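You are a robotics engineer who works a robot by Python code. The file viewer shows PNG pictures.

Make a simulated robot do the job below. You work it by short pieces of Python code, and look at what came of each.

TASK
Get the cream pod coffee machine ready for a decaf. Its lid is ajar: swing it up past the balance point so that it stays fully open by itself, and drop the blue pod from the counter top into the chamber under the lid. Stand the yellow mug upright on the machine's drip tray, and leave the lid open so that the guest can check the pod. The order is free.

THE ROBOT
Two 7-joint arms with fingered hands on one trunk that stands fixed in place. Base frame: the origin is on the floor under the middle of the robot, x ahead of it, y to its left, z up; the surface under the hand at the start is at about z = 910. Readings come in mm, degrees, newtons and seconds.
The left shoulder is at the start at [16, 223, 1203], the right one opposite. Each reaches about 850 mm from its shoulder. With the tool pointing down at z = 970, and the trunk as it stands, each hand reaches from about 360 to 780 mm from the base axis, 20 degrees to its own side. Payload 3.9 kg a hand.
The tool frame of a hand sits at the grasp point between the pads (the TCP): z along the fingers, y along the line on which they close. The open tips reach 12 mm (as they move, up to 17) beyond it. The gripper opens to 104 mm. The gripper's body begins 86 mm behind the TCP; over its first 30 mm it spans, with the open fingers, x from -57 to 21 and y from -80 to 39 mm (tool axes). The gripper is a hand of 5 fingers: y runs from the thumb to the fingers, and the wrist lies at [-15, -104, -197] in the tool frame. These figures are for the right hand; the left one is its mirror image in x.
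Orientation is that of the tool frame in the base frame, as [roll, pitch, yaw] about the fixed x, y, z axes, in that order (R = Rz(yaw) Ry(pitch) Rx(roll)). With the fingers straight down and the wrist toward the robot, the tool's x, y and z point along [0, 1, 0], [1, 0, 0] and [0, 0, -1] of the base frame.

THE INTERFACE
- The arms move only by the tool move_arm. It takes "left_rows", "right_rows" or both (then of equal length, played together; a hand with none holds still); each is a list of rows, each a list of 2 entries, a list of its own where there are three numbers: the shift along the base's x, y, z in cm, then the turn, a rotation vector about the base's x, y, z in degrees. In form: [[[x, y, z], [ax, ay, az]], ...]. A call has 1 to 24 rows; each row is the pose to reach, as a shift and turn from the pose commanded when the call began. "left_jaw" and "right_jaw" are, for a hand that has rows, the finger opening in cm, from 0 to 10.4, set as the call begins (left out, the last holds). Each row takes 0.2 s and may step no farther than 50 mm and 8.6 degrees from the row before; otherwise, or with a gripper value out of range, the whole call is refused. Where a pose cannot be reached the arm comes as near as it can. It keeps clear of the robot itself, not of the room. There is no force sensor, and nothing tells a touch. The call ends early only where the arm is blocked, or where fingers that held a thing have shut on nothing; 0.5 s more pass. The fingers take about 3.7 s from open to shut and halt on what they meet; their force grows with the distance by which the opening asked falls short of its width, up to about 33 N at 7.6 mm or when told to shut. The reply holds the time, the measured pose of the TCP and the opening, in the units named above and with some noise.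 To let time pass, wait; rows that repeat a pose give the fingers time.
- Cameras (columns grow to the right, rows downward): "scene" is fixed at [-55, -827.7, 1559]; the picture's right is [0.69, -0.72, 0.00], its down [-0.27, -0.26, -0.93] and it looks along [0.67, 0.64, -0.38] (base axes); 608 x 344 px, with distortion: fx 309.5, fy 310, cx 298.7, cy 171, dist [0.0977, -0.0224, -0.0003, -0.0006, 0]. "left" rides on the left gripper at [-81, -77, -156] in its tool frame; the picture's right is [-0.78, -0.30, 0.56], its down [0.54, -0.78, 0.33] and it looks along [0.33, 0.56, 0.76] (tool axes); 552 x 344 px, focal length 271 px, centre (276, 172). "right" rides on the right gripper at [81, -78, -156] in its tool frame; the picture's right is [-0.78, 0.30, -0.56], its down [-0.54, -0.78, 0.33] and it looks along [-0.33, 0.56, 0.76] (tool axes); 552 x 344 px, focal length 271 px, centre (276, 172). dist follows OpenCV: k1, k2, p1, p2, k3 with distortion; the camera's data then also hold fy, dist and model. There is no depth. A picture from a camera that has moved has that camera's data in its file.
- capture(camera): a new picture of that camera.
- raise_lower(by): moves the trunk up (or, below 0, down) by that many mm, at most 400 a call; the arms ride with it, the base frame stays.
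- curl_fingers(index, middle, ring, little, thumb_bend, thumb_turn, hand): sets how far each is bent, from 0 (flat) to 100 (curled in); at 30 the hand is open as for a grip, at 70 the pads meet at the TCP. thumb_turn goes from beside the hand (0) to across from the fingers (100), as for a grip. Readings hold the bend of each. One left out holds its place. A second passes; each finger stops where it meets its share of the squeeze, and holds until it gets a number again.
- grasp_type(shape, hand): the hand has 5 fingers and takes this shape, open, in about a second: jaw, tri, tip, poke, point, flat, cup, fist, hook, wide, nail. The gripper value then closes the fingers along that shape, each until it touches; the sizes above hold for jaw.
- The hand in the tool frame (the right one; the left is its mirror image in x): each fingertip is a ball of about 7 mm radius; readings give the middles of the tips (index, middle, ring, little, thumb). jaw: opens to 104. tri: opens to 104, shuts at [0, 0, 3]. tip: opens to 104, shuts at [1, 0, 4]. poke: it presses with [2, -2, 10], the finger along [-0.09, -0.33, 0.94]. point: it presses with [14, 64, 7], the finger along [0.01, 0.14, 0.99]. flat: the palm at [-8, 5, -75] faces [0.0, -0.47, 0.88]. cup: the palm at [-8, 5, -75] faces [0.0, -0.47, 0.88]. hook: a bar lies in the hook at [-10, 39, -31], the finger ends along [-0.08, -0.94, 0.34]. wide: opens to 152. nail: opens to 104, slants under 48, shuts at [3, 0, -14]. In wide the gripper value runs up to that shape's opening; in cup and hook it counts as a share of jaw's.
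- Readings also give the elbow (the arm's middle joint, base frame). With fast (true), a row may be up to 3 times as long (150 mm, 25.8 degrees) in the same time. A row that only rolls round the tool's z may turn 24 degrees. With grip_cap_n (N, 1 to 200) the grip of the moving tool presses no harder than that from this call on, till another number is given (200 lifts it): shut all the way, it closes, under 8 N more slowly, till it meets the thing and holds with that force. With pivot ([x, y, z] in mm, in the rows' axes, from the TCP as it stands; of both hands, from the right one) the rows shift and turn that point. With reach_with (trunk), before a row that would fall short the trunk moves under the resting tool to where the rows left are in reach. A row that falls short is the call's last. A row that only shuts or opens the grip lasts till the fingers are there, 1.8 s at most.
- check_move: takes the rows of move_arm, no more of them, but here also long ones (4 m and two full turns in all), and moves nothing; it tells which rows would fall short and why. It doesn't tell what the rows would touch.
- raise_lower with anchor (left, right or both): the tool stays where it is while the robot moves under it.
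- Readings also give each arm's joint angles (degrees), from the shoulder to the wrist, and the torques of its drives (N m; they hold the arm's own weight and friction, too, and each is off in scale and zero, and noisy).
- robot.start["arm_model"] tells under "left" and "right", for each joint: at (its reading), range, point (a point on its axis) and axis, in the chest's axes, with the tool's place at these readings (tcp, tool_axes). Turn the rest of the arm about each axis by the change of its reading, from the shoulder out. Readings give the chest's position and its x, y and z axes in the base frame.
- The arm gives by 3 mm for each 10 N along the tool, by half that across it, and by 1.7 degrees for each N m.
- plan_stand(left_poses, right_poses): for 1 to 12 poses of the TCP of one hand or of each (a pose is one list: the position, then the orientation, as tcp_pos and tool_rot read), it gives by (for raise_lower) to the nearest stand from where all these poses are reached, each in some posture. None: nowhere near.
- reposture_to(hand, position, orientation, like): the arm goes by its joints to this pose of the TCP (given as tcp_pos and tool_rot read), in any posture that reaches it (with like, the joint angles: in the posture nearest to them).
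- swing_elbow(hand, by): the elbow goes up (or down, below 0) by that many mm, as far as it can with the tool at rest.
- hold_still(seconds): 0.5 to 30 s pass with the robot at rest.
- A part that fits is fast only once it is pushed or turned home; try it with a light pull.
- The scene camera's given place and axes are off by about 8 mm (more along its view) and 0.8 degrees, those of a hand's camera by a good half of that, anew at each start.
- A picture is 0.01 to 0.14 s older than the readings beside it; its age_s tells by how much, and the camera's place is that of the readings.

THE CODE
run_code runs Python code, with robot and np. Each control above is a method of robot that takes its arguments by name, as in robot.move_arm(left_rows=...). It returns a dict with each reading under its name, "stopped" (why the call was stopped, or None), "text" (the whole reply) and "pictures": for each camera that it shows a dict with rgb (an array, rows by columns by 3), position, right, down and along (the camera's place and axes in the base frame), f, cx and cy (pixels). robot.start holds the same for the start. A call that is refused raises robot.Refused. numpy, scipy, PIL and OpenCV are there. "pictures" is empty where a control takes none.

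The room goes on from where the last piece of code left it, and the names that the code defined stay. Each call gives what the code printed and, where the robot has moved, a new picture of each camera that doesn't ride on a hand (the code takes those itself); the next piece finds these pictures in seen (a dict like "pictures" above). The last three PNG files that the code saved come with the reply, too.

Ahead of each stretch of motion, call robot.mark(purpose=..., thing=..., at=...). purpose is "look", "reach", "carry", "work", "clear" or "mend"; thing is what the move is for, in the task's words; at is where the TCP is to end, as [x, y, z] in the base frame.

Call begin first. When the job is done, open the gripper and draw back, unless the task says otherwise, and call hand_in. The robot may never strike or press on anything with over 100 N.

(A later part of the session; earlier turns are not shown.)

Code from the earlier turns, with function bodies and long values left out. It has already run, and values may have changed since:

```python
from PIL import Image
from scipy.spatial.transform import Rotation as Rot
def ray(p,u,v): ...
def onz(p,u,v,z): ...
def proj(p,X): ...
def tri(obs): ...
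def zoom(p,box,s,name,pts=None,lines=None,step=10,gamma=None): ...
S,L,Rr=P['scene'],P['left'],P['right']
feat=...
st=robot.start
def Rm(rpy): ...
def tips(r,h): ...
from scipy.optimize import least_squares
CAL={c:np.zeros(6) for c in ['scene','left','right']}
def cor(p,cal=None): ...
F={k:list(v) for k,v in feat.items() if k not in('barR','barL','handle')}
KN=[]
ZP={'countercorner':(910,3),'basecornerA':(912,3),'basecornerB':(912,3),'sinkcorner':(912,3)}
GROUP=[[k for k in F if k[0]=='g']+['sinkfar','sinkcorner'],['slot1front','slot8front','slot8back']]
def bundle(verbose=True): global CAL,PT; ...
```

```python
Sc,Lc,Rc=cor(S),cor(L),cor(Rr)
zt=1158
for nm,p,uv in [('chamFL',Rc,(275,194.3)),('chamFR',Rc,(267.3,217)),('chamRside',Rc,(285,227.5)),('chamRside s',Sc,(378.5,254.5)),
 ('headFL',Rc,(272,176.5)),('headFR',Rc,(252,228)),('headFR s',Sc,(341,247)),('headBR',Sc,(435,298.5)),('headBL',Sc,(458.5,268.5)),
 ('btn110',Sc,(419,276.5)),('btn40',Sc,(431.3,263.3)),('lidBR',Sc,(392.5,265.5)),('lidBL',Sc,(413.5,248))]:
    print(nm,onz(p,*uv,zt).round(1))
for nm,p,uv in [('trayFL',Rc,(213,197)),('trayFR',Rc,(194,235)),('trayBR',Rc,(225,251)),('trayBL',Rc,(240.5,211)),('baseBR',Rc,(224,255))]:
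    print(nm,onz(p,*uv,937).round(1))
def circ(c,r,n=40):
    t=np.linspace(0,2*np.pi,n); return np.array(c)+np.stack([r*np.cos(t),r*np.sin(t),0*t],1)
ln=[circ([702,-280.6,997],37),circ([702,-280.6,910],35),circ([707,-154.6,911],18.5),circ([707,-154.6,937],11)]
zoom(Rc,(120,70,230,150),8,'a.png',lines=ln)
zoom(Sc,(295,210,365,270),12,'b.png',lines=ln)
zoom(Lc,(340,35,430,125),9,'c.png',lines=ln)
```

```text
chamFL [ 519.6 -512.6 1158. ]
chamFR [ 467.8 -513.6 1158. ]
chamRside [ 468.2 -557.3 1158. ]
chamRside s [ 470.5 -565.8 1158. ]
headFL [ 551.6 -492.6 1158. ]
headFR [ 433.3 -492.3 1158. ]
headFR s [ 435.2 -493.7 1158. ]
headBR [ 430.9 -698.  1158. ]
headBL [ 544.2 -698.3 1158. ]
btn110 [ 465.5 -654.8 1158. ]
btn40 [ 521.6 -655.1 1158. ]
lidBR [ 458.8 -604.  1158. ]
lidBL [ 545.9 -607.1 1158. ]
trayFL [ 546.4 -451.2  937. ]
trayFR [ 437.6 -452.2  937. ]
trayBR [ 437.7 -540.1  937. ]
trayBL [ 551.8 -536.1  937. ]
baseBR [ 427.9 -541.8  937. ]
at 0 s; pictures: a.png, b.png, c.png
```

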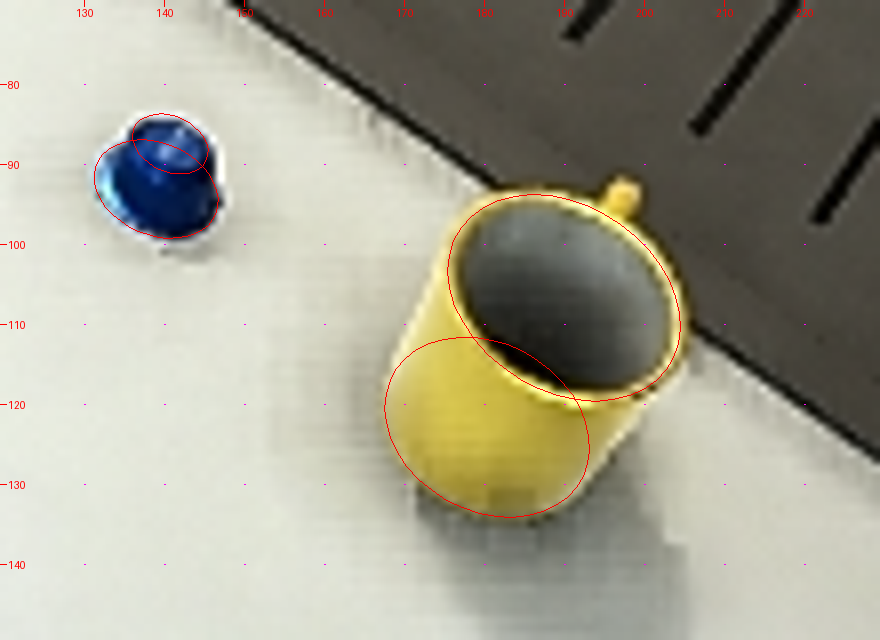

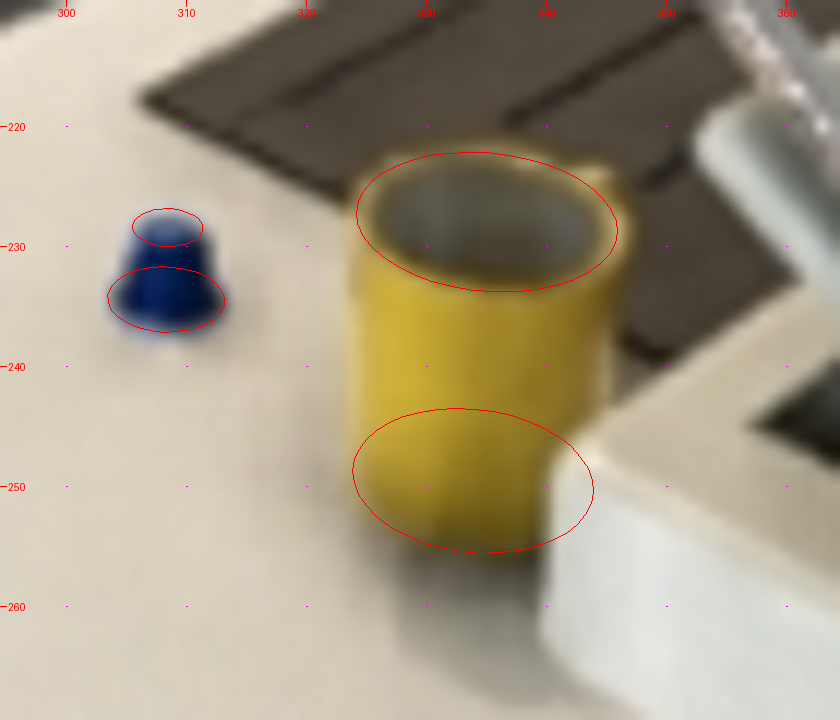

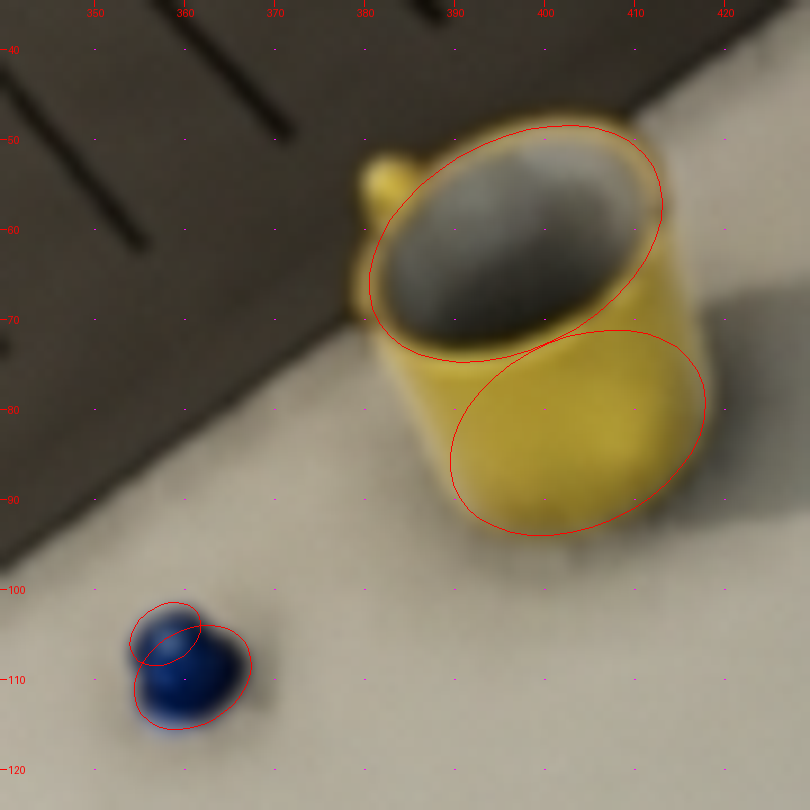

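```python
def onx(p,u,v,x):
    o,d=ray(p,u,v); return (o+d*(x-o[0])/d[0]).round(1)
def ony(p,u,v,y):
    o,d=ray(p,u,v); return (o+d*(y-o[1])/d[1]).round(1)
def sym(p,a,b,xc=493):
    best=min(((np.linalg.norm(onx(p,*a,xc-w)[1:]-onx(p,*b,xc+w)[1:]),w) for w in np.arange(10,70,.5)))
    w=best[1]; return w,onx(p,*a,xc-w),onx(p,*b,xc+w)
print('lid front top',sym(Sc,(352.8,219.7),(375,206)))
print('lid rear',sym(Sc,(392.5,263),(413.5,246)))
print('lever foot',sym(Sc,(386,250.5),(405.5,234.5)))
print('lever top',sym(Sc,(356,210),(376.5,197)))
print('bar mid',onx(Sc,360,196.5,493), onx(Rc,299.5,187,493))
print('head bottom',onx(Sc,341,265,433),onx(Sc,430,316.5,433),onx(Rc,245,236,433))
print('body',onx(Sc,363,283,428),onx(Sc,356,340,428),onz(Rc,228,258,910))
print('spout?',onx(Rc,246,211,493))
print('kettle knob', tri([(Sc,434,225),(Rc,300,185)]))
for uv in [(240,175),(241,185),(246,196),(243,164),(250,157)]: print(onz(Rc,*uv,915).round())
for uv in [(481,18),(490,29),(512,33.5),(535,31),(551,26)]: print(onz(Lc,*uv,915).round())
print('wall',onz(Sc,569,202,910),onz(Rc,358,53,910),onz(Rc,292,338,910),onz(Rc,297,305,910))
print('counter edge',onz(Rc,0,224,910),onz(Rc,220,305,910))
zoom(Sc,(335,180,425,275),11,'a.png')
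zoom(Rc,(255,160,330,240),12,'b.png')
zoom(Sc,(400,0,608,344),3,'c.png',step=20)
```

```text
lid front top (np.float64(44.5), array([ 448.5, -510.2, 1228. ]), array([ 537.5, -510.1, 1227.6]))
lid rear (np.float64(43.5), array([ 449.5, -607.5, 1171. ]), array([ 536.5, -609.9, 1169.2]))
lever foot (np.float64(41.5), array([ 451.5, -590.3, 1190.2]), array([ 534.5, -590.4, 1189.7]))
lever top (np.float64(41.5), array([ 451.5, -514.3, 1251.7]), array([ 534.5, -513.1, 1252.8]))
bar mid [ 493.  -495.7 1262.3] [ 493.  -501.2 1261.6]
head bottom [ 433.  -498.2 1114. ] [ 433.  -694.7 1114.1] [ 433.  -506.1 1106.9]
body [ 428.  -559.4 1105.7] [ 428.  -554.2  945. ] [ 433.04579694 -564.68728575  910.        ]
spout? [ 493.  -498.2 1079.4]
kettle knob (array([ 613.6, -594.7, 1156.3]), [36.2, 36.2])
[ 660. -498.  915.]
[ 633. -513.  915.]
[ 611. -541.  915.]
[ 699. -492.  915.]
[ 735. -502.  915.]
[ 726. -499.  915.]
[ 684. -490.  915.]
[ 639. -506.  915.]
[ 612. -533.  915.]
[ 601. -556.  915.]
wall [1744.61791408 -790.47554926  910.        ] [1749.57713442 -816.03723951  910.        ] [ 323.12066421 -821.08045298  910.        ] [ 404.04035232 -811.82780417  910.        ]
counter edge [ 304.78217916 -134.85277652  910.        ] [ 326.6284394  -591.69308531  910.        ]
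at 0 s; pictures: a.png, b.png, c.png
```

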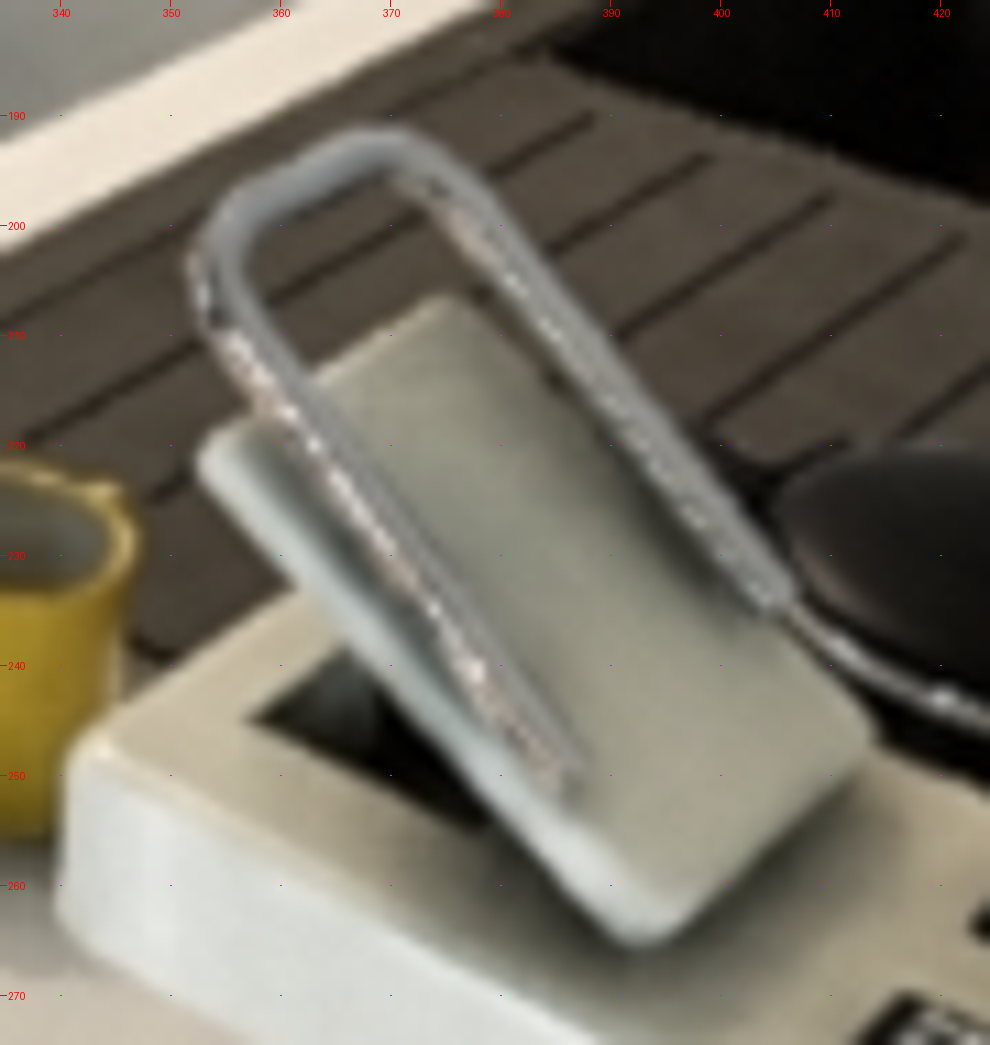

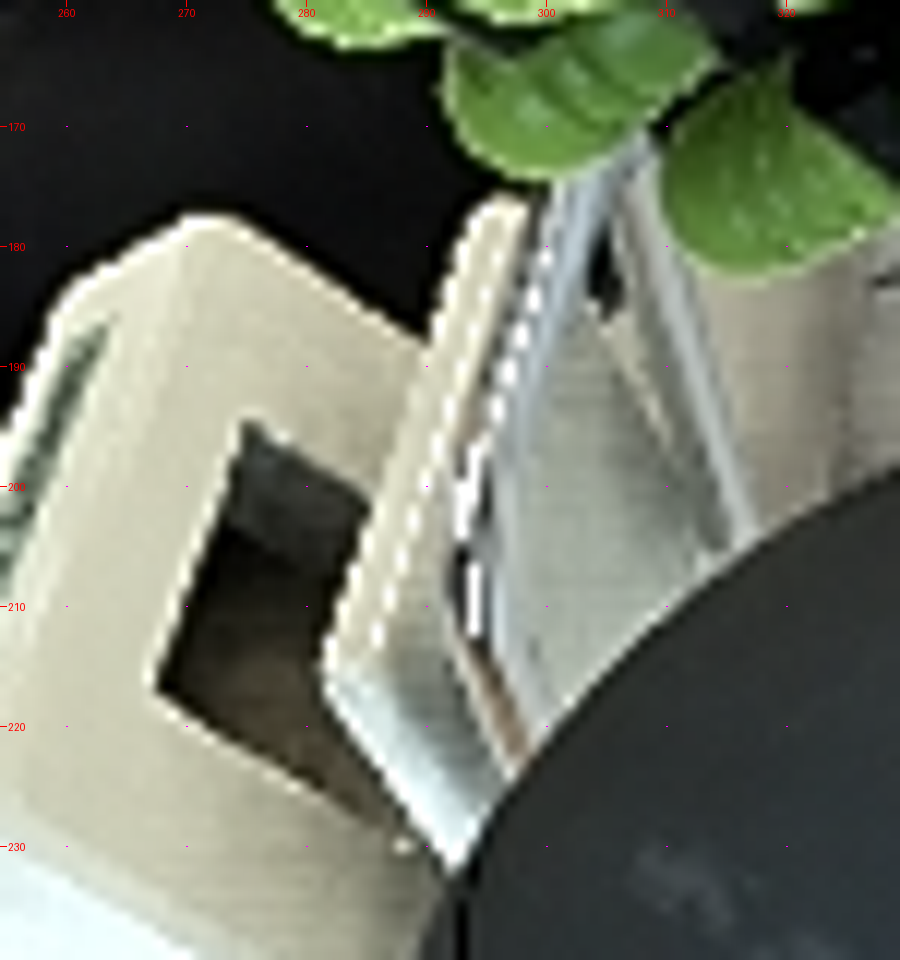

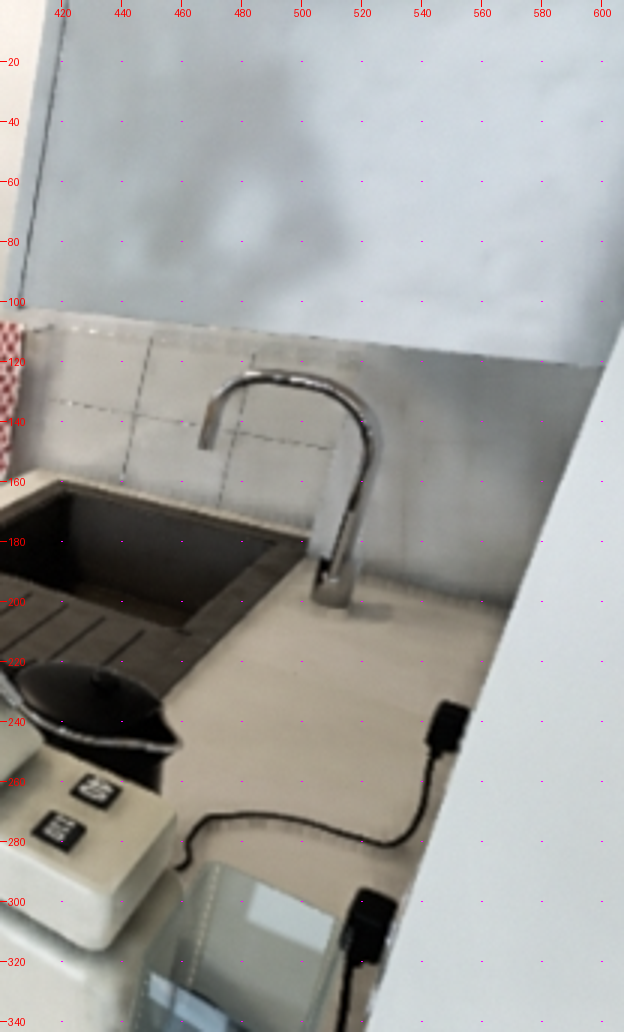

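```python
print(tri([(Sc,600,122),(Rc,490,126.5)]))
X=tri([(Sc,600,122),(Rc,490,126.5)])[0]
print(onx(Sc,402,102,X[0]),onx(Rc,380,0,X[0]),onx(Rc,551,104,X[0]))
AM=robot.start['arm_model']
def fk(h,q,r=None,full=False):
    r=r or robot.start
    m=AM[h];R=np.eye(3);t=np.zeros(3);pts=[]
    for i in range(7):
        a=np.array(m['axis'][i]);a=a/np.linalg.norm(a);p=np.array(m['point'][i])
        pts.append(R@p+t)
        Ri=Rot.from_rotvec(a*np.radians(q[i]-m['at'][i])).as_matrix()
        t=R@(p-Ri@p)+t;R=R@Ri
    C=np.array(r['chest axes']).T;c=np.array(r['chest position'])
    T=C@(R@np.array(m['tcp'])+t)+c;O=C@R@np.array(m['tool_axes']).T
    if full: return T,O,np.array(pts)@C.T+c
    return T,O
for h in('left','right'):
    T,O,pp=fk(h,st[h+'_joint angles'],full=True);print(T.round(),O.round(2),pp.round())
def ik(h,T,O,q0,r=None,w=0.02):
    rg=np.array(AM[h]['range']);q0=np.clip(q0,rg[:,0]+3.1,rg[:,1]-3.1)
    def f(q):
        t,o=fk(h,q,r);return np.r_[t-T,Rot.from_matrix(o@O.T).as_rotvec()*300,w*(q-q0)]
    s=least_squares(f,q0,bounds=(rg[:,0]+3,rg[:,1]-3));return s.x,np.linalg.norm(s.fun[:6])
```

```text
(array([ 790.8, -811.8, 1429.5]), [1.7, 1.7])
[ 790.8 -419.3 1426.7] [ 790.8 -445.4 1432.4] [ 790.8 -816.3 1529. ]
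[ 299.  -48. 1411.] [[-0.  1.  0.]
 [ 1.  0. -0.]
 [-0.  0. -1.]] [[  17.  153. 1203.]
 [  17.  222. 1203.]
 [  62.  236. 1289.]
 [ 167.  247. 1494.]
 [ 182.  162. 1542.]
 [ 194.  -32. 1608.]
 [ 227.  -32. 1564.]]
[ 332. -386. 1433.] [[-0.  1. -0.]
 [ 1.  0.  0.]
 [ 0. -0. -1.]] [[ 1.700e+01 -1.540e+02  1.203e+03]
 [ 1.700e+01 -2.240e+02  1.203e+03]
 [ 7.000e+00 -2.940e+02  1.271e+03]
 [-1.000e+00 -4.520e+02  1.438e+03]
 [ 6.900e+01 -4.460e+02  1.508e+03]
 [ 2.280e+02 -4.010e+02  1.631e+03]
 [ 2.610e+02 -4.010e+02  1.587e+03]]
at 0 s; pictures: none, as the robot has not moved
```

```python
from scipy.interpolate import CubicSpline, PchipInterpolator
from scipy.spatial.transform import Slerp
R0=np.array([[0,1,0],[1,0,0],[0,0,-1.]])
def Rz(a): return Rot.from_euler('z',a,degrees=True).as_matrix()
def Ry(a): return Rot.from_euler('y',a,degrees=True).as_matrix()
def Rx(a): return Rot.from_euler('x',a,degrees=True).as_matrix()
CMD=[np.array(st['right_tcp_pos'],float),Rm([180,-0.1,90.05])]
def path(wps,v=35,w=6.5,n=None,start=None):
    s0=start or CMD
    Ps=np.array([s0[0]]+[np.array(p,float) for p,_ in wps]);Rs=Rot.from_matrix([s0[1]]+[r for _,r in wps])
    d=np.maximum(np.linalg.norm(np.diff(Ps,axis=0),axis=1)/v,np.degrees((Rs[1:]*Rs[:-1].inv()).magnitude())/w)
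    t=np.r_[0,np.cumsum(np.maximum(d,1e-3))]
    sp=PchipInterpolator(t,Ps);sl=Slerp(t,Rs)
    n=n or int(np.ceil(t[-1]+1.5))
    wt=np.ones(n)
    if n>=4: wt[0]=wt[-1]=.45;wt[1]=wt[-2]=.85
    u=np.minimum(np.cumsum(wt)/wt.sum()*t[-1],t[-1])
    return [(sp(x),sl(x).as_matrix()) for x in u]
def rows(ps):
    return [[((np.array(p)-CMD[0])/10).round(3).tolist(),np.degrees(Rot.from_matrix(r@CMD[1].T).as_rotvec()).round(3).tolist()] for p,r in ps]
def chk(ps): 
    r=robot.check_move(right_rows=rows(ps));print(len(ps),r['text']);return r
def show(r):
    print('stopped',r['stopped'],{k.replace('right_',''):r[k] for k in r if k.startswith('right_') or k in('time_s','chest position')})
LAST=st
def go(ps,**kw):
    global LAST
    r=robot.move_arm(right_rows=rows(ps),**kw);LAST=r
    CMD[0],CMD[1]=np.array(ps[-1][0],float),ps[-1][1]
    show(r)
    print('err',(np.array(r['right_tcp_pos'])-CMD[0]).round(1),np.degrees(Rot.from_matrix(Rm(r['right_tool_rot'])@CMD[1].T).as_rotvec()).round(1))
    if r['stopped']: print(r['text'])
    return r
def cap(c):
    p=robot.capture(camera=c)['pictures'][c];p['cam']=c;return p
def full(p,name): Image.fromarray(p['rgb']).resize((p['rgb'].shape[1]*2,p['rgb'].shape[0]*2),Image.LANCZOS).save(name)
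H=np.array([-607,1164.])
def lidpt(th,Rr_=95,off=-12,x=482):
    a=np.radians(th);return np.array([x,H[0]+Rr_*np.cos(a)-off*np.sin(a),H[1]+Rr_*np.sin(a)+off*np.cos(a)])
tipT=np.array([20,106,-19.])
RL=Rz(-50)@Ry(-15)@R0
def Rside(az,tilt):
    z=Rz(az)@np.array([np.cos(np.radians(tilt)),0,-np.sin(np.radians(tilt))]);y=Rz(az)@np.array([0,-1.,0]);return np.stack([np.cross(y,z),y,z],1)
seq=[(lidpt(24)+[-25,45,25]-RL@tipT,RL),(lidpt(24)-RL@tipT,RL),(lidpt(60)-RL@tipT,RL),(lidpt(90)-RL@tipT,RL),
 ([520,-330,1230],Rz(-25)@R0),([707,-155,1020],R0),([707,-155,929],R0),([690,-175,1080],R0),([494,-450,1240],Rx(-12)@R0),([494,-539,1180],Rx(-12)@R0),([494,-430,1240],Rx(-12)@R0),
 ([620,-250,1020],Rside(-20,30)),([702,-281,975],Rside(-20,30)),([494,-400,1020],Rside(-50,30)),([494,-494,1003],Rside(-50,30))]
chk(seq)
q=np.array(st['right_joint angles']);prev=list(CMD)
for T,O in seq:
    for a,b in path([(T,O)],start=prev): q,e=ik('right',a,b,q)
    prev=[np.array(T,float),O];pp=fk('right',q,full=True)[2]
    print(np.round(T),q.round(),round(e,1),'elbow',pp[3].round(),'wrist',pp[5].round())
```

```text
15 right hand would fall short: row 6, 7, 8, 9, 10, 12, 13, 14, 15 (row 6: joint 1, 2 at its end (1 is at the shoulder); short by 123.0 mm and 9.0 degrees; another posture of the arm reaches the last pose; with reach_with the robot looks for a place from which the rows are in reach)
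right fingertips at the last pose, as now bent (base frame): [[454.0, -534.0, 1007.0], [448.0, -528.0, 992.0], [441.0, -519.0, 979.0], [427.0, -500.0, 976.0], [541.0, -455.0, 1003.0]]
[ 379. -409. 1171.] [   3.  134.    8.  132. -104.   74.  -75.] 0.0 elbow [  29. -458. 1433.] wrist [ 270. -302. 1334.]
[ 404. -454. 1146.] [   0.  129.    2.  126. -112.   70.  -78.] 0.0 elbow [  41. -477. 1411.] wrist [ 295. -347. 1309.]
[ 404. -487. 1194.] [   8.  129.   -1.  119. -106.   69.  -91.] 0.0 elbow [  13. -479. 1410.] wrist [ 295. -380. 1358.]
[ 404. -533. 1213.] [  12.  127.   -5.  112. -105.   66. -101.] 0.0 elbow [-1.000e+00 -4.870e+02  1.398e+03] wrist [ 295. -426. 1377.]
[ 520 -330 1230] [ -22.  143.   29.   92.  -73.   62. -121.] 0.0 elbow [ 138. -411. 1443.] wrist [ 419. -299. 1427.]
[ 707 -155 1020] [ -63.  144.   53.   84. -101.   38. -122.] 101.0 elbow [ 269. -403. 1311.] wrist [ 510. -240. 1227.]
[ 707 -155  929] [ -63.  144.   42.   89. -110.   29. -109.] 132.2 elbow [ 269. -405. 1308.] wrist [ 492. -255. 1169.]
[ 690 -175 1080] [ -63.  144.   60.   80.  -96.   47. -130.] 68.2 elbow [ 269. -402. 1314.] wrist [ 520. -237. 1273.]
[ 494 -450 1240] [ -39.  116.   65.   88.  -93.   80. -164.] 0.0 elbow [ 124. -511. 1319.] wrist [ 390. -424. 1436.]
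[ 494 -539 1180] [ -23.  112.   34.   87.  -90.   63. -169.] 20.0 elbow [  87. -523. 1318.] wrist [ 384. -494. 1369.]
[ 494 -430 1240] [ -27.  121.   47.   90.  -86.   73. -161.] 0.0 elbow [ 113. -498. 1356.] wrist [ 390. -404. 1436.]
[ 620 -250 1020] [ -63.  144.   48.  106. -130.   90.   19.] 104.9 elbow [ 269. -404. 1310.] wrist [ 424. -187. 1166.]
[ 702 -281  975] [ -63.  144.   41.   96. -132.   74.   16.] 146.2 elbow [ 269. -406. 1308.] wrist [ 464. -237. 1149.]
[ 494 -400 1020] [ -63.  144.   40.  103. -110.  107.   39.] 36.4 elbow [ 269. -406. 1308.] wrist [ 434. -221. 1133.]
[ 494 -494 1003] [ -63.  144.   27.   95. -112.   95.   37.] 7.2 elbow [ 268. -409. 1305.] wrist [ 454. -294. 1095.]
at 0 s; pictures: scene
```

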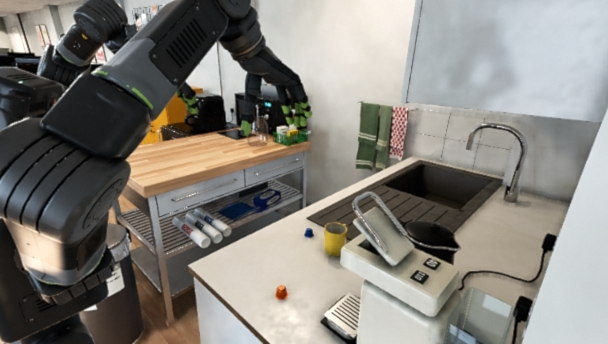

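```python
import time
# fast fk
def mk(h):
    m=AM[h];ax=[np.array(a)/np.linalg.norm(a) for a in m['axis']]
    K=[np.array([[0,-a[2],a[1]],[a[2],0,-a[0]],[-a[1],a[0],0]]) for a in ax]
    return ax,K,[k@k for k in K],np.array(m['point']),np.array(m['at']),np.array(m['tcp']),np.array(m['tool_axes']).T
MK={h:mk(h) for h in AM};I3=np.eye(3)
def fkj(h,q,r=None):
    r=r or LAST;ax,K,K2,pt,at,tcp,ta=MK[h]
    R=np.array(r['chest axes']).T;t=np.array(r['chest position']);pts=[];axs=[]
    d=np.radians(q-at)
    for i in range(7):
        pts.append(R@pt[i]+t);axs.append(R@ax[i])
        R=R@(I3+np.sin(d[i])*K[i]+(1-np.cos(d[i]))*K2[i]);t=pts[-1]-R@pt[i]
    T=R@tcp+t;pts=np.array(pts);axs=np.array(axs)
    return T,R@ta,pts,np.vstack([np.cross(axs,T-pts).T,300*axs.T])*np.pi/180
def ik2(h,T,O,q,r=None,center=0.0,it=40):
    rg=np.array(AM[h]['range']);q=np.array(q,float);mid=rg.mean(1);hw=(rg[:,1]-rg[:,0])/2
    for k in range(it):
        t,o,pts,J=fkj(h,q,r);e=np.r_[T-t,Rot.from_matrix(O@o.T).as_rotvec()*300]
        Jp=J.T@np.linalg.inv(J@J.T+0.02*np.eye(6));dq=Jp@e
        if center and k<it-8: dq+=(np.eye(7)-Jp@J)@(-center*((q-mid)/hw)**5)
        elif np.linalg.norm(e)<.05: break
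        dq*=min(1,15/max(1e-9,abs(dq).max()));q=np.clip(q+dq,rg[:,0]+2,rg[:,1]-2)
    return q,np.linalg.norm(e),pts
rng=np.random.default_rng(0);rg=np.array(AM['right']['range'])
def sols(T,O,n=40):
    out=[]
    for i in range(n):
        q,e,pts=ik2('right',np.array(T,float),O,rng.uniform(rg[:,0],rg[:,1]),center=25,it=120)
        if e<1 and not any(abs(q-o[0]).max()<20 for o in out): out.append((q,pts))
    for q,pts in out: print('   ',q.round(),'margin',np.minimum(q-rg[:,0],rg[:,1]-q).min().round(),'elbow',pts[3].round())
    return out
for i in [0,3,5,6,9,12,14]:
    print(np.round(seq[i][0]));sols(*seq[i])
```

```text
[ 379. -409. 1171.]
    [   1.  126.   14.  132. -107.   82.  -77.] margin 12.0 elbow [  38. -485. 1401.]
    [ 125.   77.  -97.  132. -121.  112.  -91.] margin 3.0 elbow [  98. -538. 1254.]
    [ -0. 124.  16. 132.  72. -85. 102.] margin 12.0 elbow [  41. -492. 1390.]
    [ 122.   77.  -93.  132.   59. -113.   89.] margin 2.0 elbow [  99. -538. 1250.]
    [  66.  -17.   29.  132.  -63. -106.  -31.] margin 6.0 elbow [ 310. -135. 1084.]
[ 404. -533. 1213.]
    [  13.  122.   -2.  112. -107.   71. -102.] margin 25.0 elbow [ 1.000e+00 -5.010e+02  1.378e+03]
    [100. -16.  65. 112. 110.  77. 132.] margin 7.0 elbow [ 331. -149. 1260.]
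    [ 106.   84.  -71.  112.   52. -102.   62.] margin 13.0 elbow [  64. -548. 1222.]
    [ 13. 117.   2. 112.  70. -76.  76.] margin 30.0 elbow [   6. -515. 1354.]
    [ 89. -10.  53. 112. -62. -89. -43.] margin 13.0 elbow [ 343. -185. 1200.]
    [ 111.   85.  -77.  112. -127.  102. -118.] margin 13.0 elbow [  63. -548. 1225.]
[ 707 -155 1020]
    [ 82.  16. -64.  50.  49. -70.  31.] margin 39.0 elbow [ 334. -299. 1162.]
    [  96.   18.  -98.   50. -104.   57. -142.] margin 30.0 elbow [ 333. -308. 1226.]
    [ 72.   6. -28.  50.  20. -79.  17.] margin 29.0 elbow [ 330. -250. 1110.]
[ 707 -155  929]
    [ 71.  14. -56.  47.  39. -63.  29.] margin 37.0 elbow [ 323. -286. 1103.]
    [  88.   17. -101.   47. -108.   49. -139.] margin 33.0 elbow [ 335. -301. 1181.]
    [ 62. -12.  15.  47. -18. -69.  -3.] margin 11.0 elbow [ 306. -162. 1061.]
[ 494 -539 1180]
    [121.  -4.  96.  82.  95.  73.  94.] margin 19.0 elbow [ 304. -222. 1363.]
    [-22. 114.  30.  82.  97. -61.   3.] margin 33.0 elbow [  90. -518. 1329.]
    [103.  74. -73.  82.  74. -83.   2.] margin 32.0 elbow [ 124. -533. 1231.]
    [113.  -4.  87.  82. -77. -81. -85.] margin 19.0 elbow [ 320. -221. 1328.]
[ 702 -281  975]
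    [  90.   12. -122.   54. -135.   87.    8.] margin 25.0 elbow [ 341. -274. 1188.]
    [ 51.  -7.  -9.  54. -60. -80. 141.] margin 16.0 elbow [ 278. -181. 1008.]
    [ 51. -10.  -2.  54. 114.  77. -41.] margin 13.0 elbow [ 275. -165. 1009.]
[ 494 -494 1003]
    [ 104.   46. -130.   93.   53. -109. -151.] margin 6.0 elbow [ 252. -449. 1243.]
    [ 34.  -5.  17.  93. -76. -87. 123.] margin 18.0 elbow [ 211. -200.  939.]
    [ 35.  -7.  19.  93. 103.  86. -58.] margin 16.0 elbow [ 213. -192.  942.]
    [ 104.   46. -130.   93. -127.  109.   29.] margin 6.0 elbow [ 252. -450. 1241.]
at 0 s; pictures: none, as the robot has not moved
```

```python
def best(T,O,q0):
    q,e,pts=ik2('right',np.array(T,float),O,q0,center=25,it=150)
    return f"{q.round()} e {e:.0f} margin {np.minimum(q-rg[:,0],rg[:,1]-q).min():.0f} elbow {pts[3].round()}"
for az in(-35,-45,-55):
    for t in(10,20,30,45,60): print('trayA',az,t,best([494,-494,1000],Rside(az,t),[104,46,-130,93,-127,109,29]))
for az in(-5,-20,-35):
    for t in(20,30,45): print('mugA',az,t,best([702,-281,972],Rside(az,t),[90,12,-122,54,-135,87,8]))
for yaw in(-20,-35,-50,-70,-90):
    for t in(0,15): print('cham',yaw,t,best([494,-539,1180],Rx(-t)@Rz(yaw)@R0,[103,74,-73,82,-106,83,-150]))
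for yaw in(0,-20,-35,-50): print('pod',yaw,best([707,-155,929],Rz(yaw)@R0,[88,17,-101,47,-108,49,-139]))
```

```text
trayA -35 10 [  99.   50. -137.  103. -154.  110.   43.] e 0 margin 5 elbow [ 240. -464. 1219.]
trayA -35 20 [ 100.   54. -130.  105. -150.  107.   31.] e 0 margin 8 elbow [ 222. -480. 1221.]
trayA -35 30 [ 100.   57. -124.  105. -145.  105.   20.] e 0 margin 10 elbow [ 209. -489. 1223.]
trayA -35 45 [ 102.   58. -118.  101. -133.  103.    4.] e 0 margin 12 elbow [ 202. -494. 1229.]
trayA -35 60 [ 104.   57. -116.   93. -121.  103.  -11.] e 0 margin 12 elbow [ 207. -489. 1239.]
trayA -45 10 [ 100.   42. -138.   95. -140.  113.   47.] e 0 margin 2 elbow [ 267. -435. 1224.]
trayA -45 20 [ 101.   46. -133.   97. -137.  110.   37.] e 0 margin 5 elbow [ 252. -451. 1231.]
trayA -45 30 [ 103.   49. -128.   97. -133.  108.   27.] e 0 margin 7 elbow [ 240. -463. 1236.]
trayA -45 45 [ 104.   52. -123.   94. -124.  106.   11.] e 0 margin 9 elbow [ 229. -471. 1242.]
trayA -45 60 [ 106.   52. -119.   86. -113.  105.   -4.] e 0 margin 10 elbow [ 228. -471. 1247.]
trayA -55 10 [  99.   36. -140.   86. -128.  113.   50.] e 4 margin 2 elbow [ 289. -406. 1226.]
trayA -55 20 [ 101.   40. -135.   88. -126.  112.   40.] e 0 margin 3 elbow [ 275. -424. 1234.]
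trayA -55 30 [ 103.   43. -131.   88. -122.  110.   31.] e 0 margin 5 elbow [ 264. -436. 1241.]
trayA -55 45 [ 105.   46. -125.   85. -115.  108.   17.] e 0 margin 7 elbow [ 251. -449. 1248.]
trayA -55 60 [ 106.   47. -121.   78. -106.  107.    2.] e 0 margin 8 elbow [ 247. -452. 1251.]
mugA -5 20 [  92.   20. -129.   70. -152.   80.   22.] e 0 margin 12 elbow [ 330. -322. 1196.]
mugA -5 30 [  93.   22. -123.   70. -145.   78.    8.] e 0 margin 19 elbow [ 327. -330. 1202.]
mugA -5 45 [  94.   21. -116.   63. -133.   79.  -13.] e 0 margin 31 elbow [ 329. -326. 1207.]
mugA -20 20 [  88.   10. -127.   54. -141.   88.   19.] e 0 margin 20 elbow [ 341. -266. 1175.]
mugA -20 30 [  90.   12. -122.   53. -135.   87.    8.] e 0 margin 25 elbow [ 341. -273. 1186.]
mugA -20 45 [  91.   11. -116.   46. -126.   86.  -11.] e 0 margin 29 elbow [ 342. -268. 1192.]
mugA -35 20 [  78.   -7. -123.   13. -136.   88.    7.] e 0 margin 11 elbow [ 328. -165. 1118.]
mugA -35 30 [  81.   -6. -119.   14. -131.   88.   -2.] e 0 margin 12 elbow [ 334. -172. 1136.]
mugA -35 45 [  83.   -9. -113.    4. -124.   88.  -20.] e 11 margin 2 elbow [ 341. -195. 1163.]
cham -20 0 [ 114.   74.  -86.   81. -104.   82. -155.] e 0 margin 17 elbow [ 118. -533. 1246.]
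cham -20 15 [ 117.   74.  -93.   90. -117.   83. -152.] e 0 margin 20 elbow [ 118. -532. 1250.]
cham -35 0 [ 116.   72.  -91.   83. -111.   87. -138.] e 0 margin 28 elbow [ 126. -529. 1253.]
cham -35 15 [ 118.   71.  -96.   92. -124.   89. -135.] e 0 margin 26 elbow [ 128. -528. 1257.]
cham -50 0 [ 119.   69.  -96.   83. -115.   93. -122.] e 0 margin 22 elbow [ 139. -522. 1266.]
cham -50 15 [ 121.   68. -102.   91. -128.   95. -119.] e 0 margin 20 elbow [ 142. -520. 1269.]
cham -70 0 [ 124.   63. -105.   79. -116.  101. -103.] e 0 margin 14 elbow [ 161. -506. 1288.]
cham -70 15 [ 125.   62. -111.   87. -127.  103.  -98.] e 0 margin 12 elbow [ 165. -503. 1292.]
cham -90 0 [ 126.   55. -114.   71. -111.  107.  -87.] e 0 margin 8 elbow [ 187. -483. 1312.]
cham -90 15 [ 127.   54. -120.   80. -121.  109.  -80.] e 0 margin 6 elbow [ 191. -478. 1316.]
pod 0 [  88.   17. -101.   47. -108.   49. -139.] e 0 margin 33 elbow [ 335. -301. 1181.]
pod -20 [  89.   12. -103.   44. -115.   58. -115.] e 0 margin 35 elbow [ 341. -273. 1184.]
pod -35 [  88.    6. -104.   36. -116.   66. -104.] e 0 margin 29 elbow [ 344. -237. 1181.]
pod -50 [  85.   -9. -103.    7. -115.   70. -104.] e 0 margin 5 elbow [ 334. -152. 1163.]
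at 0 s; pictures: none, as the robot has not moved
```

```python
pre=lidpt(24)+[-25,45,5]
robot.mark(purpose='reach',thing='lid of the coffee machine',at=(lidpt(24)-RL@tipT).round().tolist())
r=robot.curl_fingers(index=0,middle=90,ring=90,little=90,hand='right');show(r);LAST=r
tipT=np.array(r['right_fingertips'][0]);print(tipT)
ps=path([(pre+[-10,35,60]-RL@tipT,Rz(-42)@Ry(-13)@R0),(pre-RL@tipT,RL)])
for p,o in ps: print(p.round(),(p+np.array(r['right_fingertips'])@o.T).round().tolist())
c=chk(ps)
```

```text
stopped None {'time_s': 2.1, 'tcp_pos': [332.2, -385.6, 1433.5], 'tool_rot': [180.0, -0.3, 90.1], 'finger_gap': 143.6, 'shape': 'fingers', 'bend': [0.0, 89.0, 86.0, 82.0, 30.0, 97.0], 'fingertips': [[10.8, 95.9, -23.4], [-9.4, -15.1, -37.1], [-24.0, -18.4, -34.3], [-34.5, -13.9, -29.4], [-0.1, -59.2, 1.7]], 'joint angles': [9.4, 134.3, 30.4, 79.8, -51.6, 90.7, -167.2], 'joint torques': [4.47, 9.71, 3.89, -3.71, -0.22, -0.84, -0.01], 'elbow': [-1.4, -449.0, 1436.9], 'chest position': [-23.8, -2.8, 1203.1]}
[ 10.8  95.9 -23.4]
[ 335. -386. 1419.] [[430.0, -379.0, 1443.0], [319.0, -394.0, 1455.0], [315.0, -409.0, 1453.0], [319.0, -419.0, 1448.0], [275.0, -383.0, 1416.0]]
[ 342. -383. 1391.] [[437.0, -384.0, 1418.0], [324.0, -389.0, 1428.0], [319.0, -403.0, 1425.0], [323.0, -415.0, 1421.0], [283.0, -375.0, 1387.0]]
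[ 350. -380. 1360.] [[444.0, -390.0, 1390.0], [331.0, -384.0, 1396.0], [324.0, -398.0, 1394.0], [327.0, -409.0, 1389.0], [292.0, -367.0, 1354.0]]
[ 357. -378. 1330.] [[449.0, -397.0, 1362.0], [337.0, -380.0, 1365.0], [329.0, -393.0, 1362.0], [331.0, -405.0, 1358.0], [302.0, -359.0, 1322.0]]
[ 364. -377. 1300.] [[453.0, -404.0, 1335.0], [343.0, -377.0, 1334.0], [334.0, -389.0, 1332.0], [334.0, -400.0, 1328.0], [311.0, -353.0, 1290.0]]
[ 371. -376. 1270.] [[455.0, -412.0, 1308.0], [348.0, -373.0, 1304.0], [339.0, -385.0, 1301.0], [338.0, -396.0, 1297.0], [320.0, -347.0, 1259.0]]
[ 377. -376. 1241.] [[456.0, -419.0, 1282.0], [354.0, -371.0, 1274.0], [343.0, -381.0, 1271.0], [341.0, -392.0, 1267.0], [330.0, -342.0, 1228.0]]
[ 383. -376. 1212.] [[456.0, -426.0, 1256.0], [359.0, -368.0, 1245.0], [348.0, -377.0, 1242.0], [345.0, -389.0, 1238.0], [339.0, -338.0, 1197.0]]
[ 388. -384. 1184.] [[457.0, -439.0, 1230.0], [364.0, -374.0, 1217.0], [352.0, -383.0, 1213.0], [349.0, -394.0, 1210.0], [347.0, -344.0, 1168.0]]
[ 391. -401. 1161.] [[457.0, -459.0, 1208.0], [368.0, -390.0, 1193.0], [356.0, -398.0, 1190.0], [352.0, -409.0, 1186.0], [353.0, -359.0, 1145.0]]
[ 393. -411. 1149.] [[457.0, -470.0, 1197.0], [370.0, -398.0, 1181.0], [358.0, -406.0, 1178.0], [353.0, -417.0, 1174.0], [357.0, -368.0, 1132.0]]
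11 every row is in reach
right fingertips at the last pose, as now bent (base frame): [[458.0, -468.0, 1198.0], [372.0, -396.0, 1182.0], [359.0, -404.0, 1179.0], [354.0, -415.0, 1174.0], [357.0, -365.0, 1132.0]]
at 2 s; pictures: scene
```

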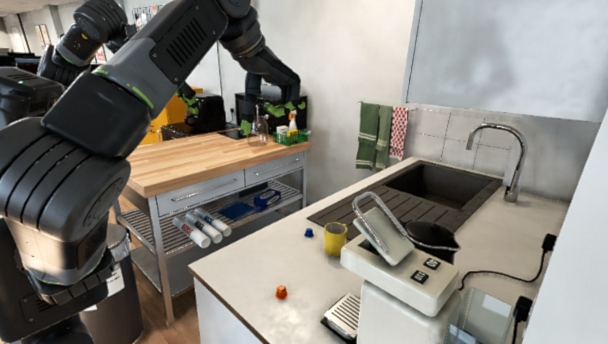

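```python
CMD[0]=np.array(r['right_tcp_pos'],float)
r=go(ps)
R1=cap('right');S1=cap('scene');r1=r
full(R1,'a.png');zoom(cor(S1),(240,150,480,344),5,'b.png',pts=tips(r,'right'))
print(tips(r,'right')[0])
```

```text
stopped None {'time_s': 5.5, 'tcp_pos': [393.6, -412.2, 1147.4], 'tool_rot': [165.1, 0.1, 40.3], 'finger_gap': 144.6, 'shape': 'fingers', 'bend': [0.0, 90.0, 90.0, 90.0, 30.0, 97.0], 'fingertips': [[10.7, 96.9, -24.6], [-9.1, -14.5, -39.0], [-22.6, -16.6, -44.4], [-33.9, -14.8, -49.7], [-0.1, -59.2, 1.7]], 'joint angles': [-3.4, 130.6, 10.2, 130.5, -109.7, 75.6, -72.8], 'joint torques': [7.34, 8.42, 4.6, -3.91, -0.92, 0.1, -0.02], 'elbow': [52.7, -469.4, 1416.1], 'chest position': [-23.4, -2.8, 1203.3]}
err [ 0.5 -1.2 -1.9] [0.  0.1 0.3]
[ 458.30068815 -471.81783095 1196.07027004]
at 5 s; pictures: scene, a.png, b.png
```

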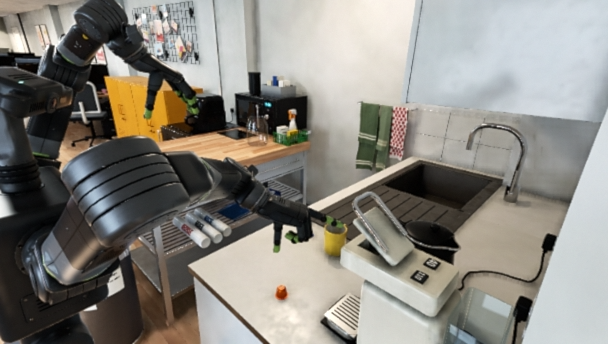

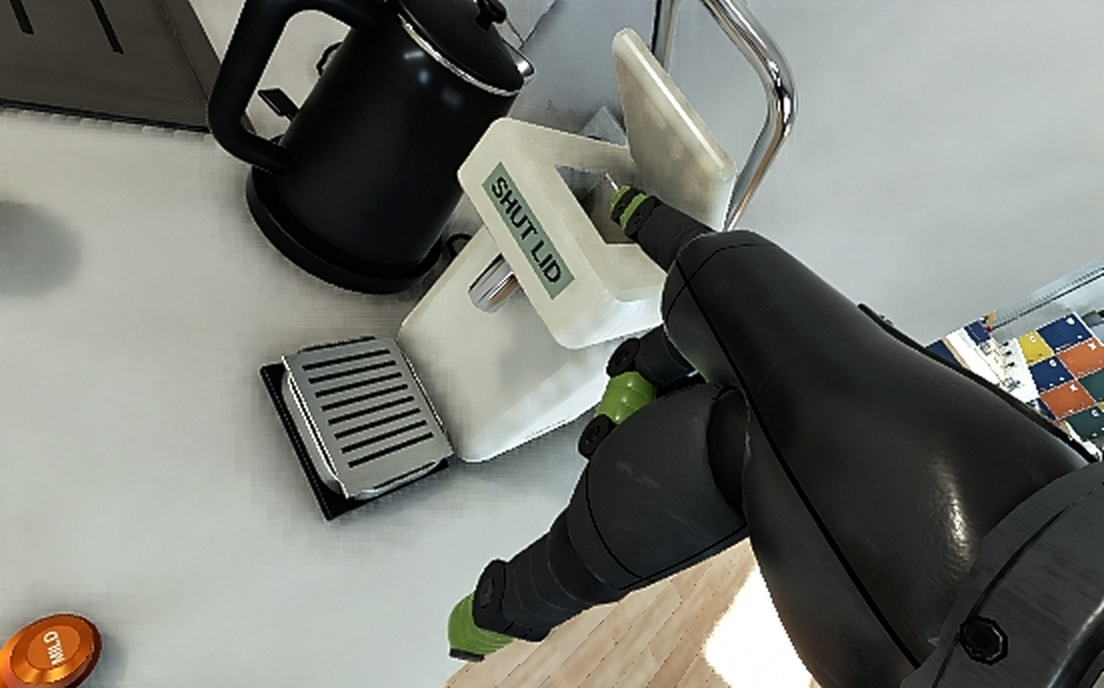

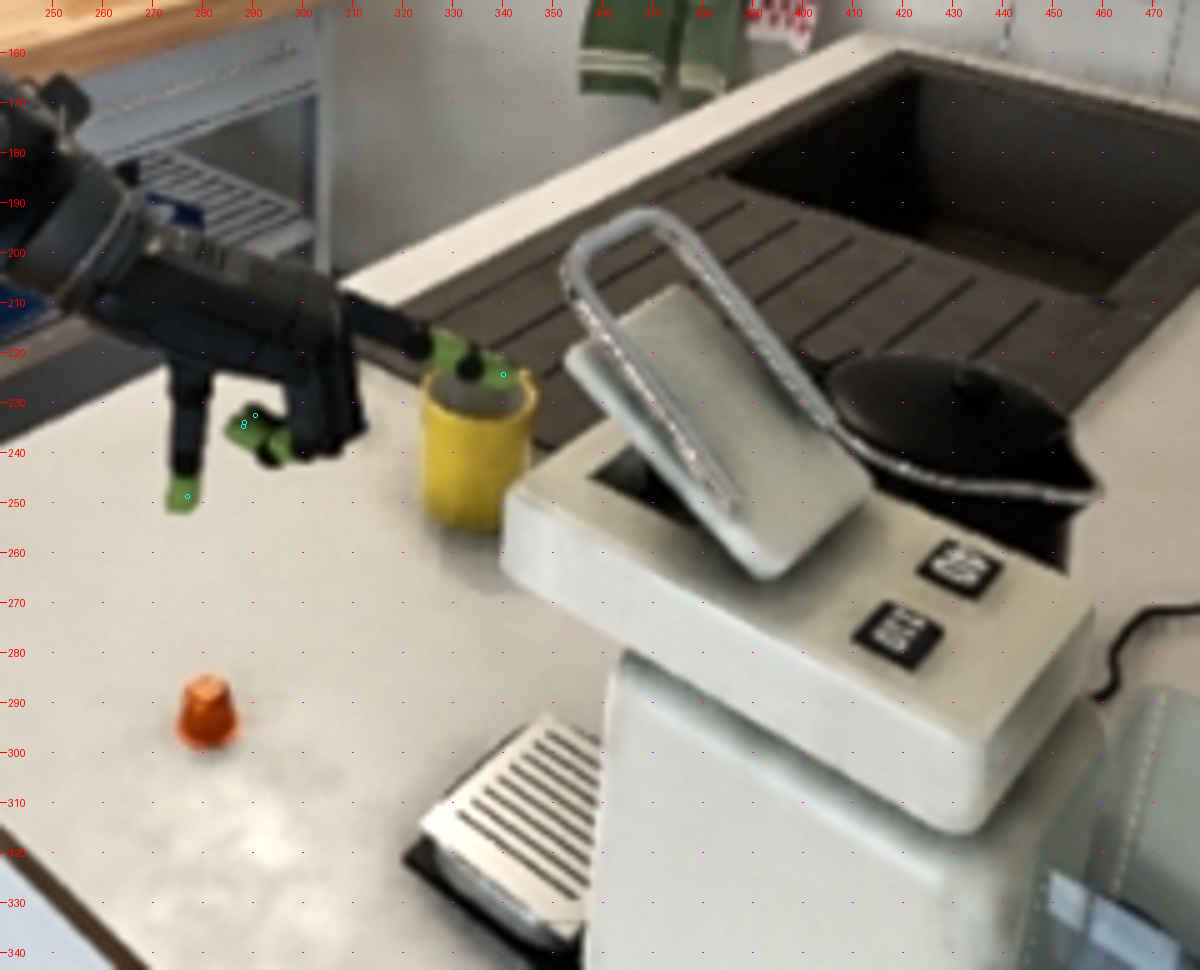

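```python
R1c=cor(R1)
ln=[[[448.5,-510,1228],[537.5,-510,1228],[537.5,-608,1170],[448.5,-608,1170],[448.5,-510,1228]],
    [[468,-513,1158],[520,-513,1158],[520,-565,1158],[468,-565,1158],[468,-513,1158]],
    [[433,-490,1158],[552,-490,1158],[552,-490,1112],[433,-490,1112],[433,-490,1158]],[[460,-498,1262],[526,-498,1262]]]
zoom(R1c,(220,0,410,180),6,'a.png',lines=ln)
zoom(R1c,(120,110,290,270),7,'b.png',pts=[PT[k] for k in('slot1front','slot8front','slot8back','basecornerA','basecornerB')],lines=[circ([494,-495,937],37)])
```

```text
at 5 s; pictures: a.png, b.png
```

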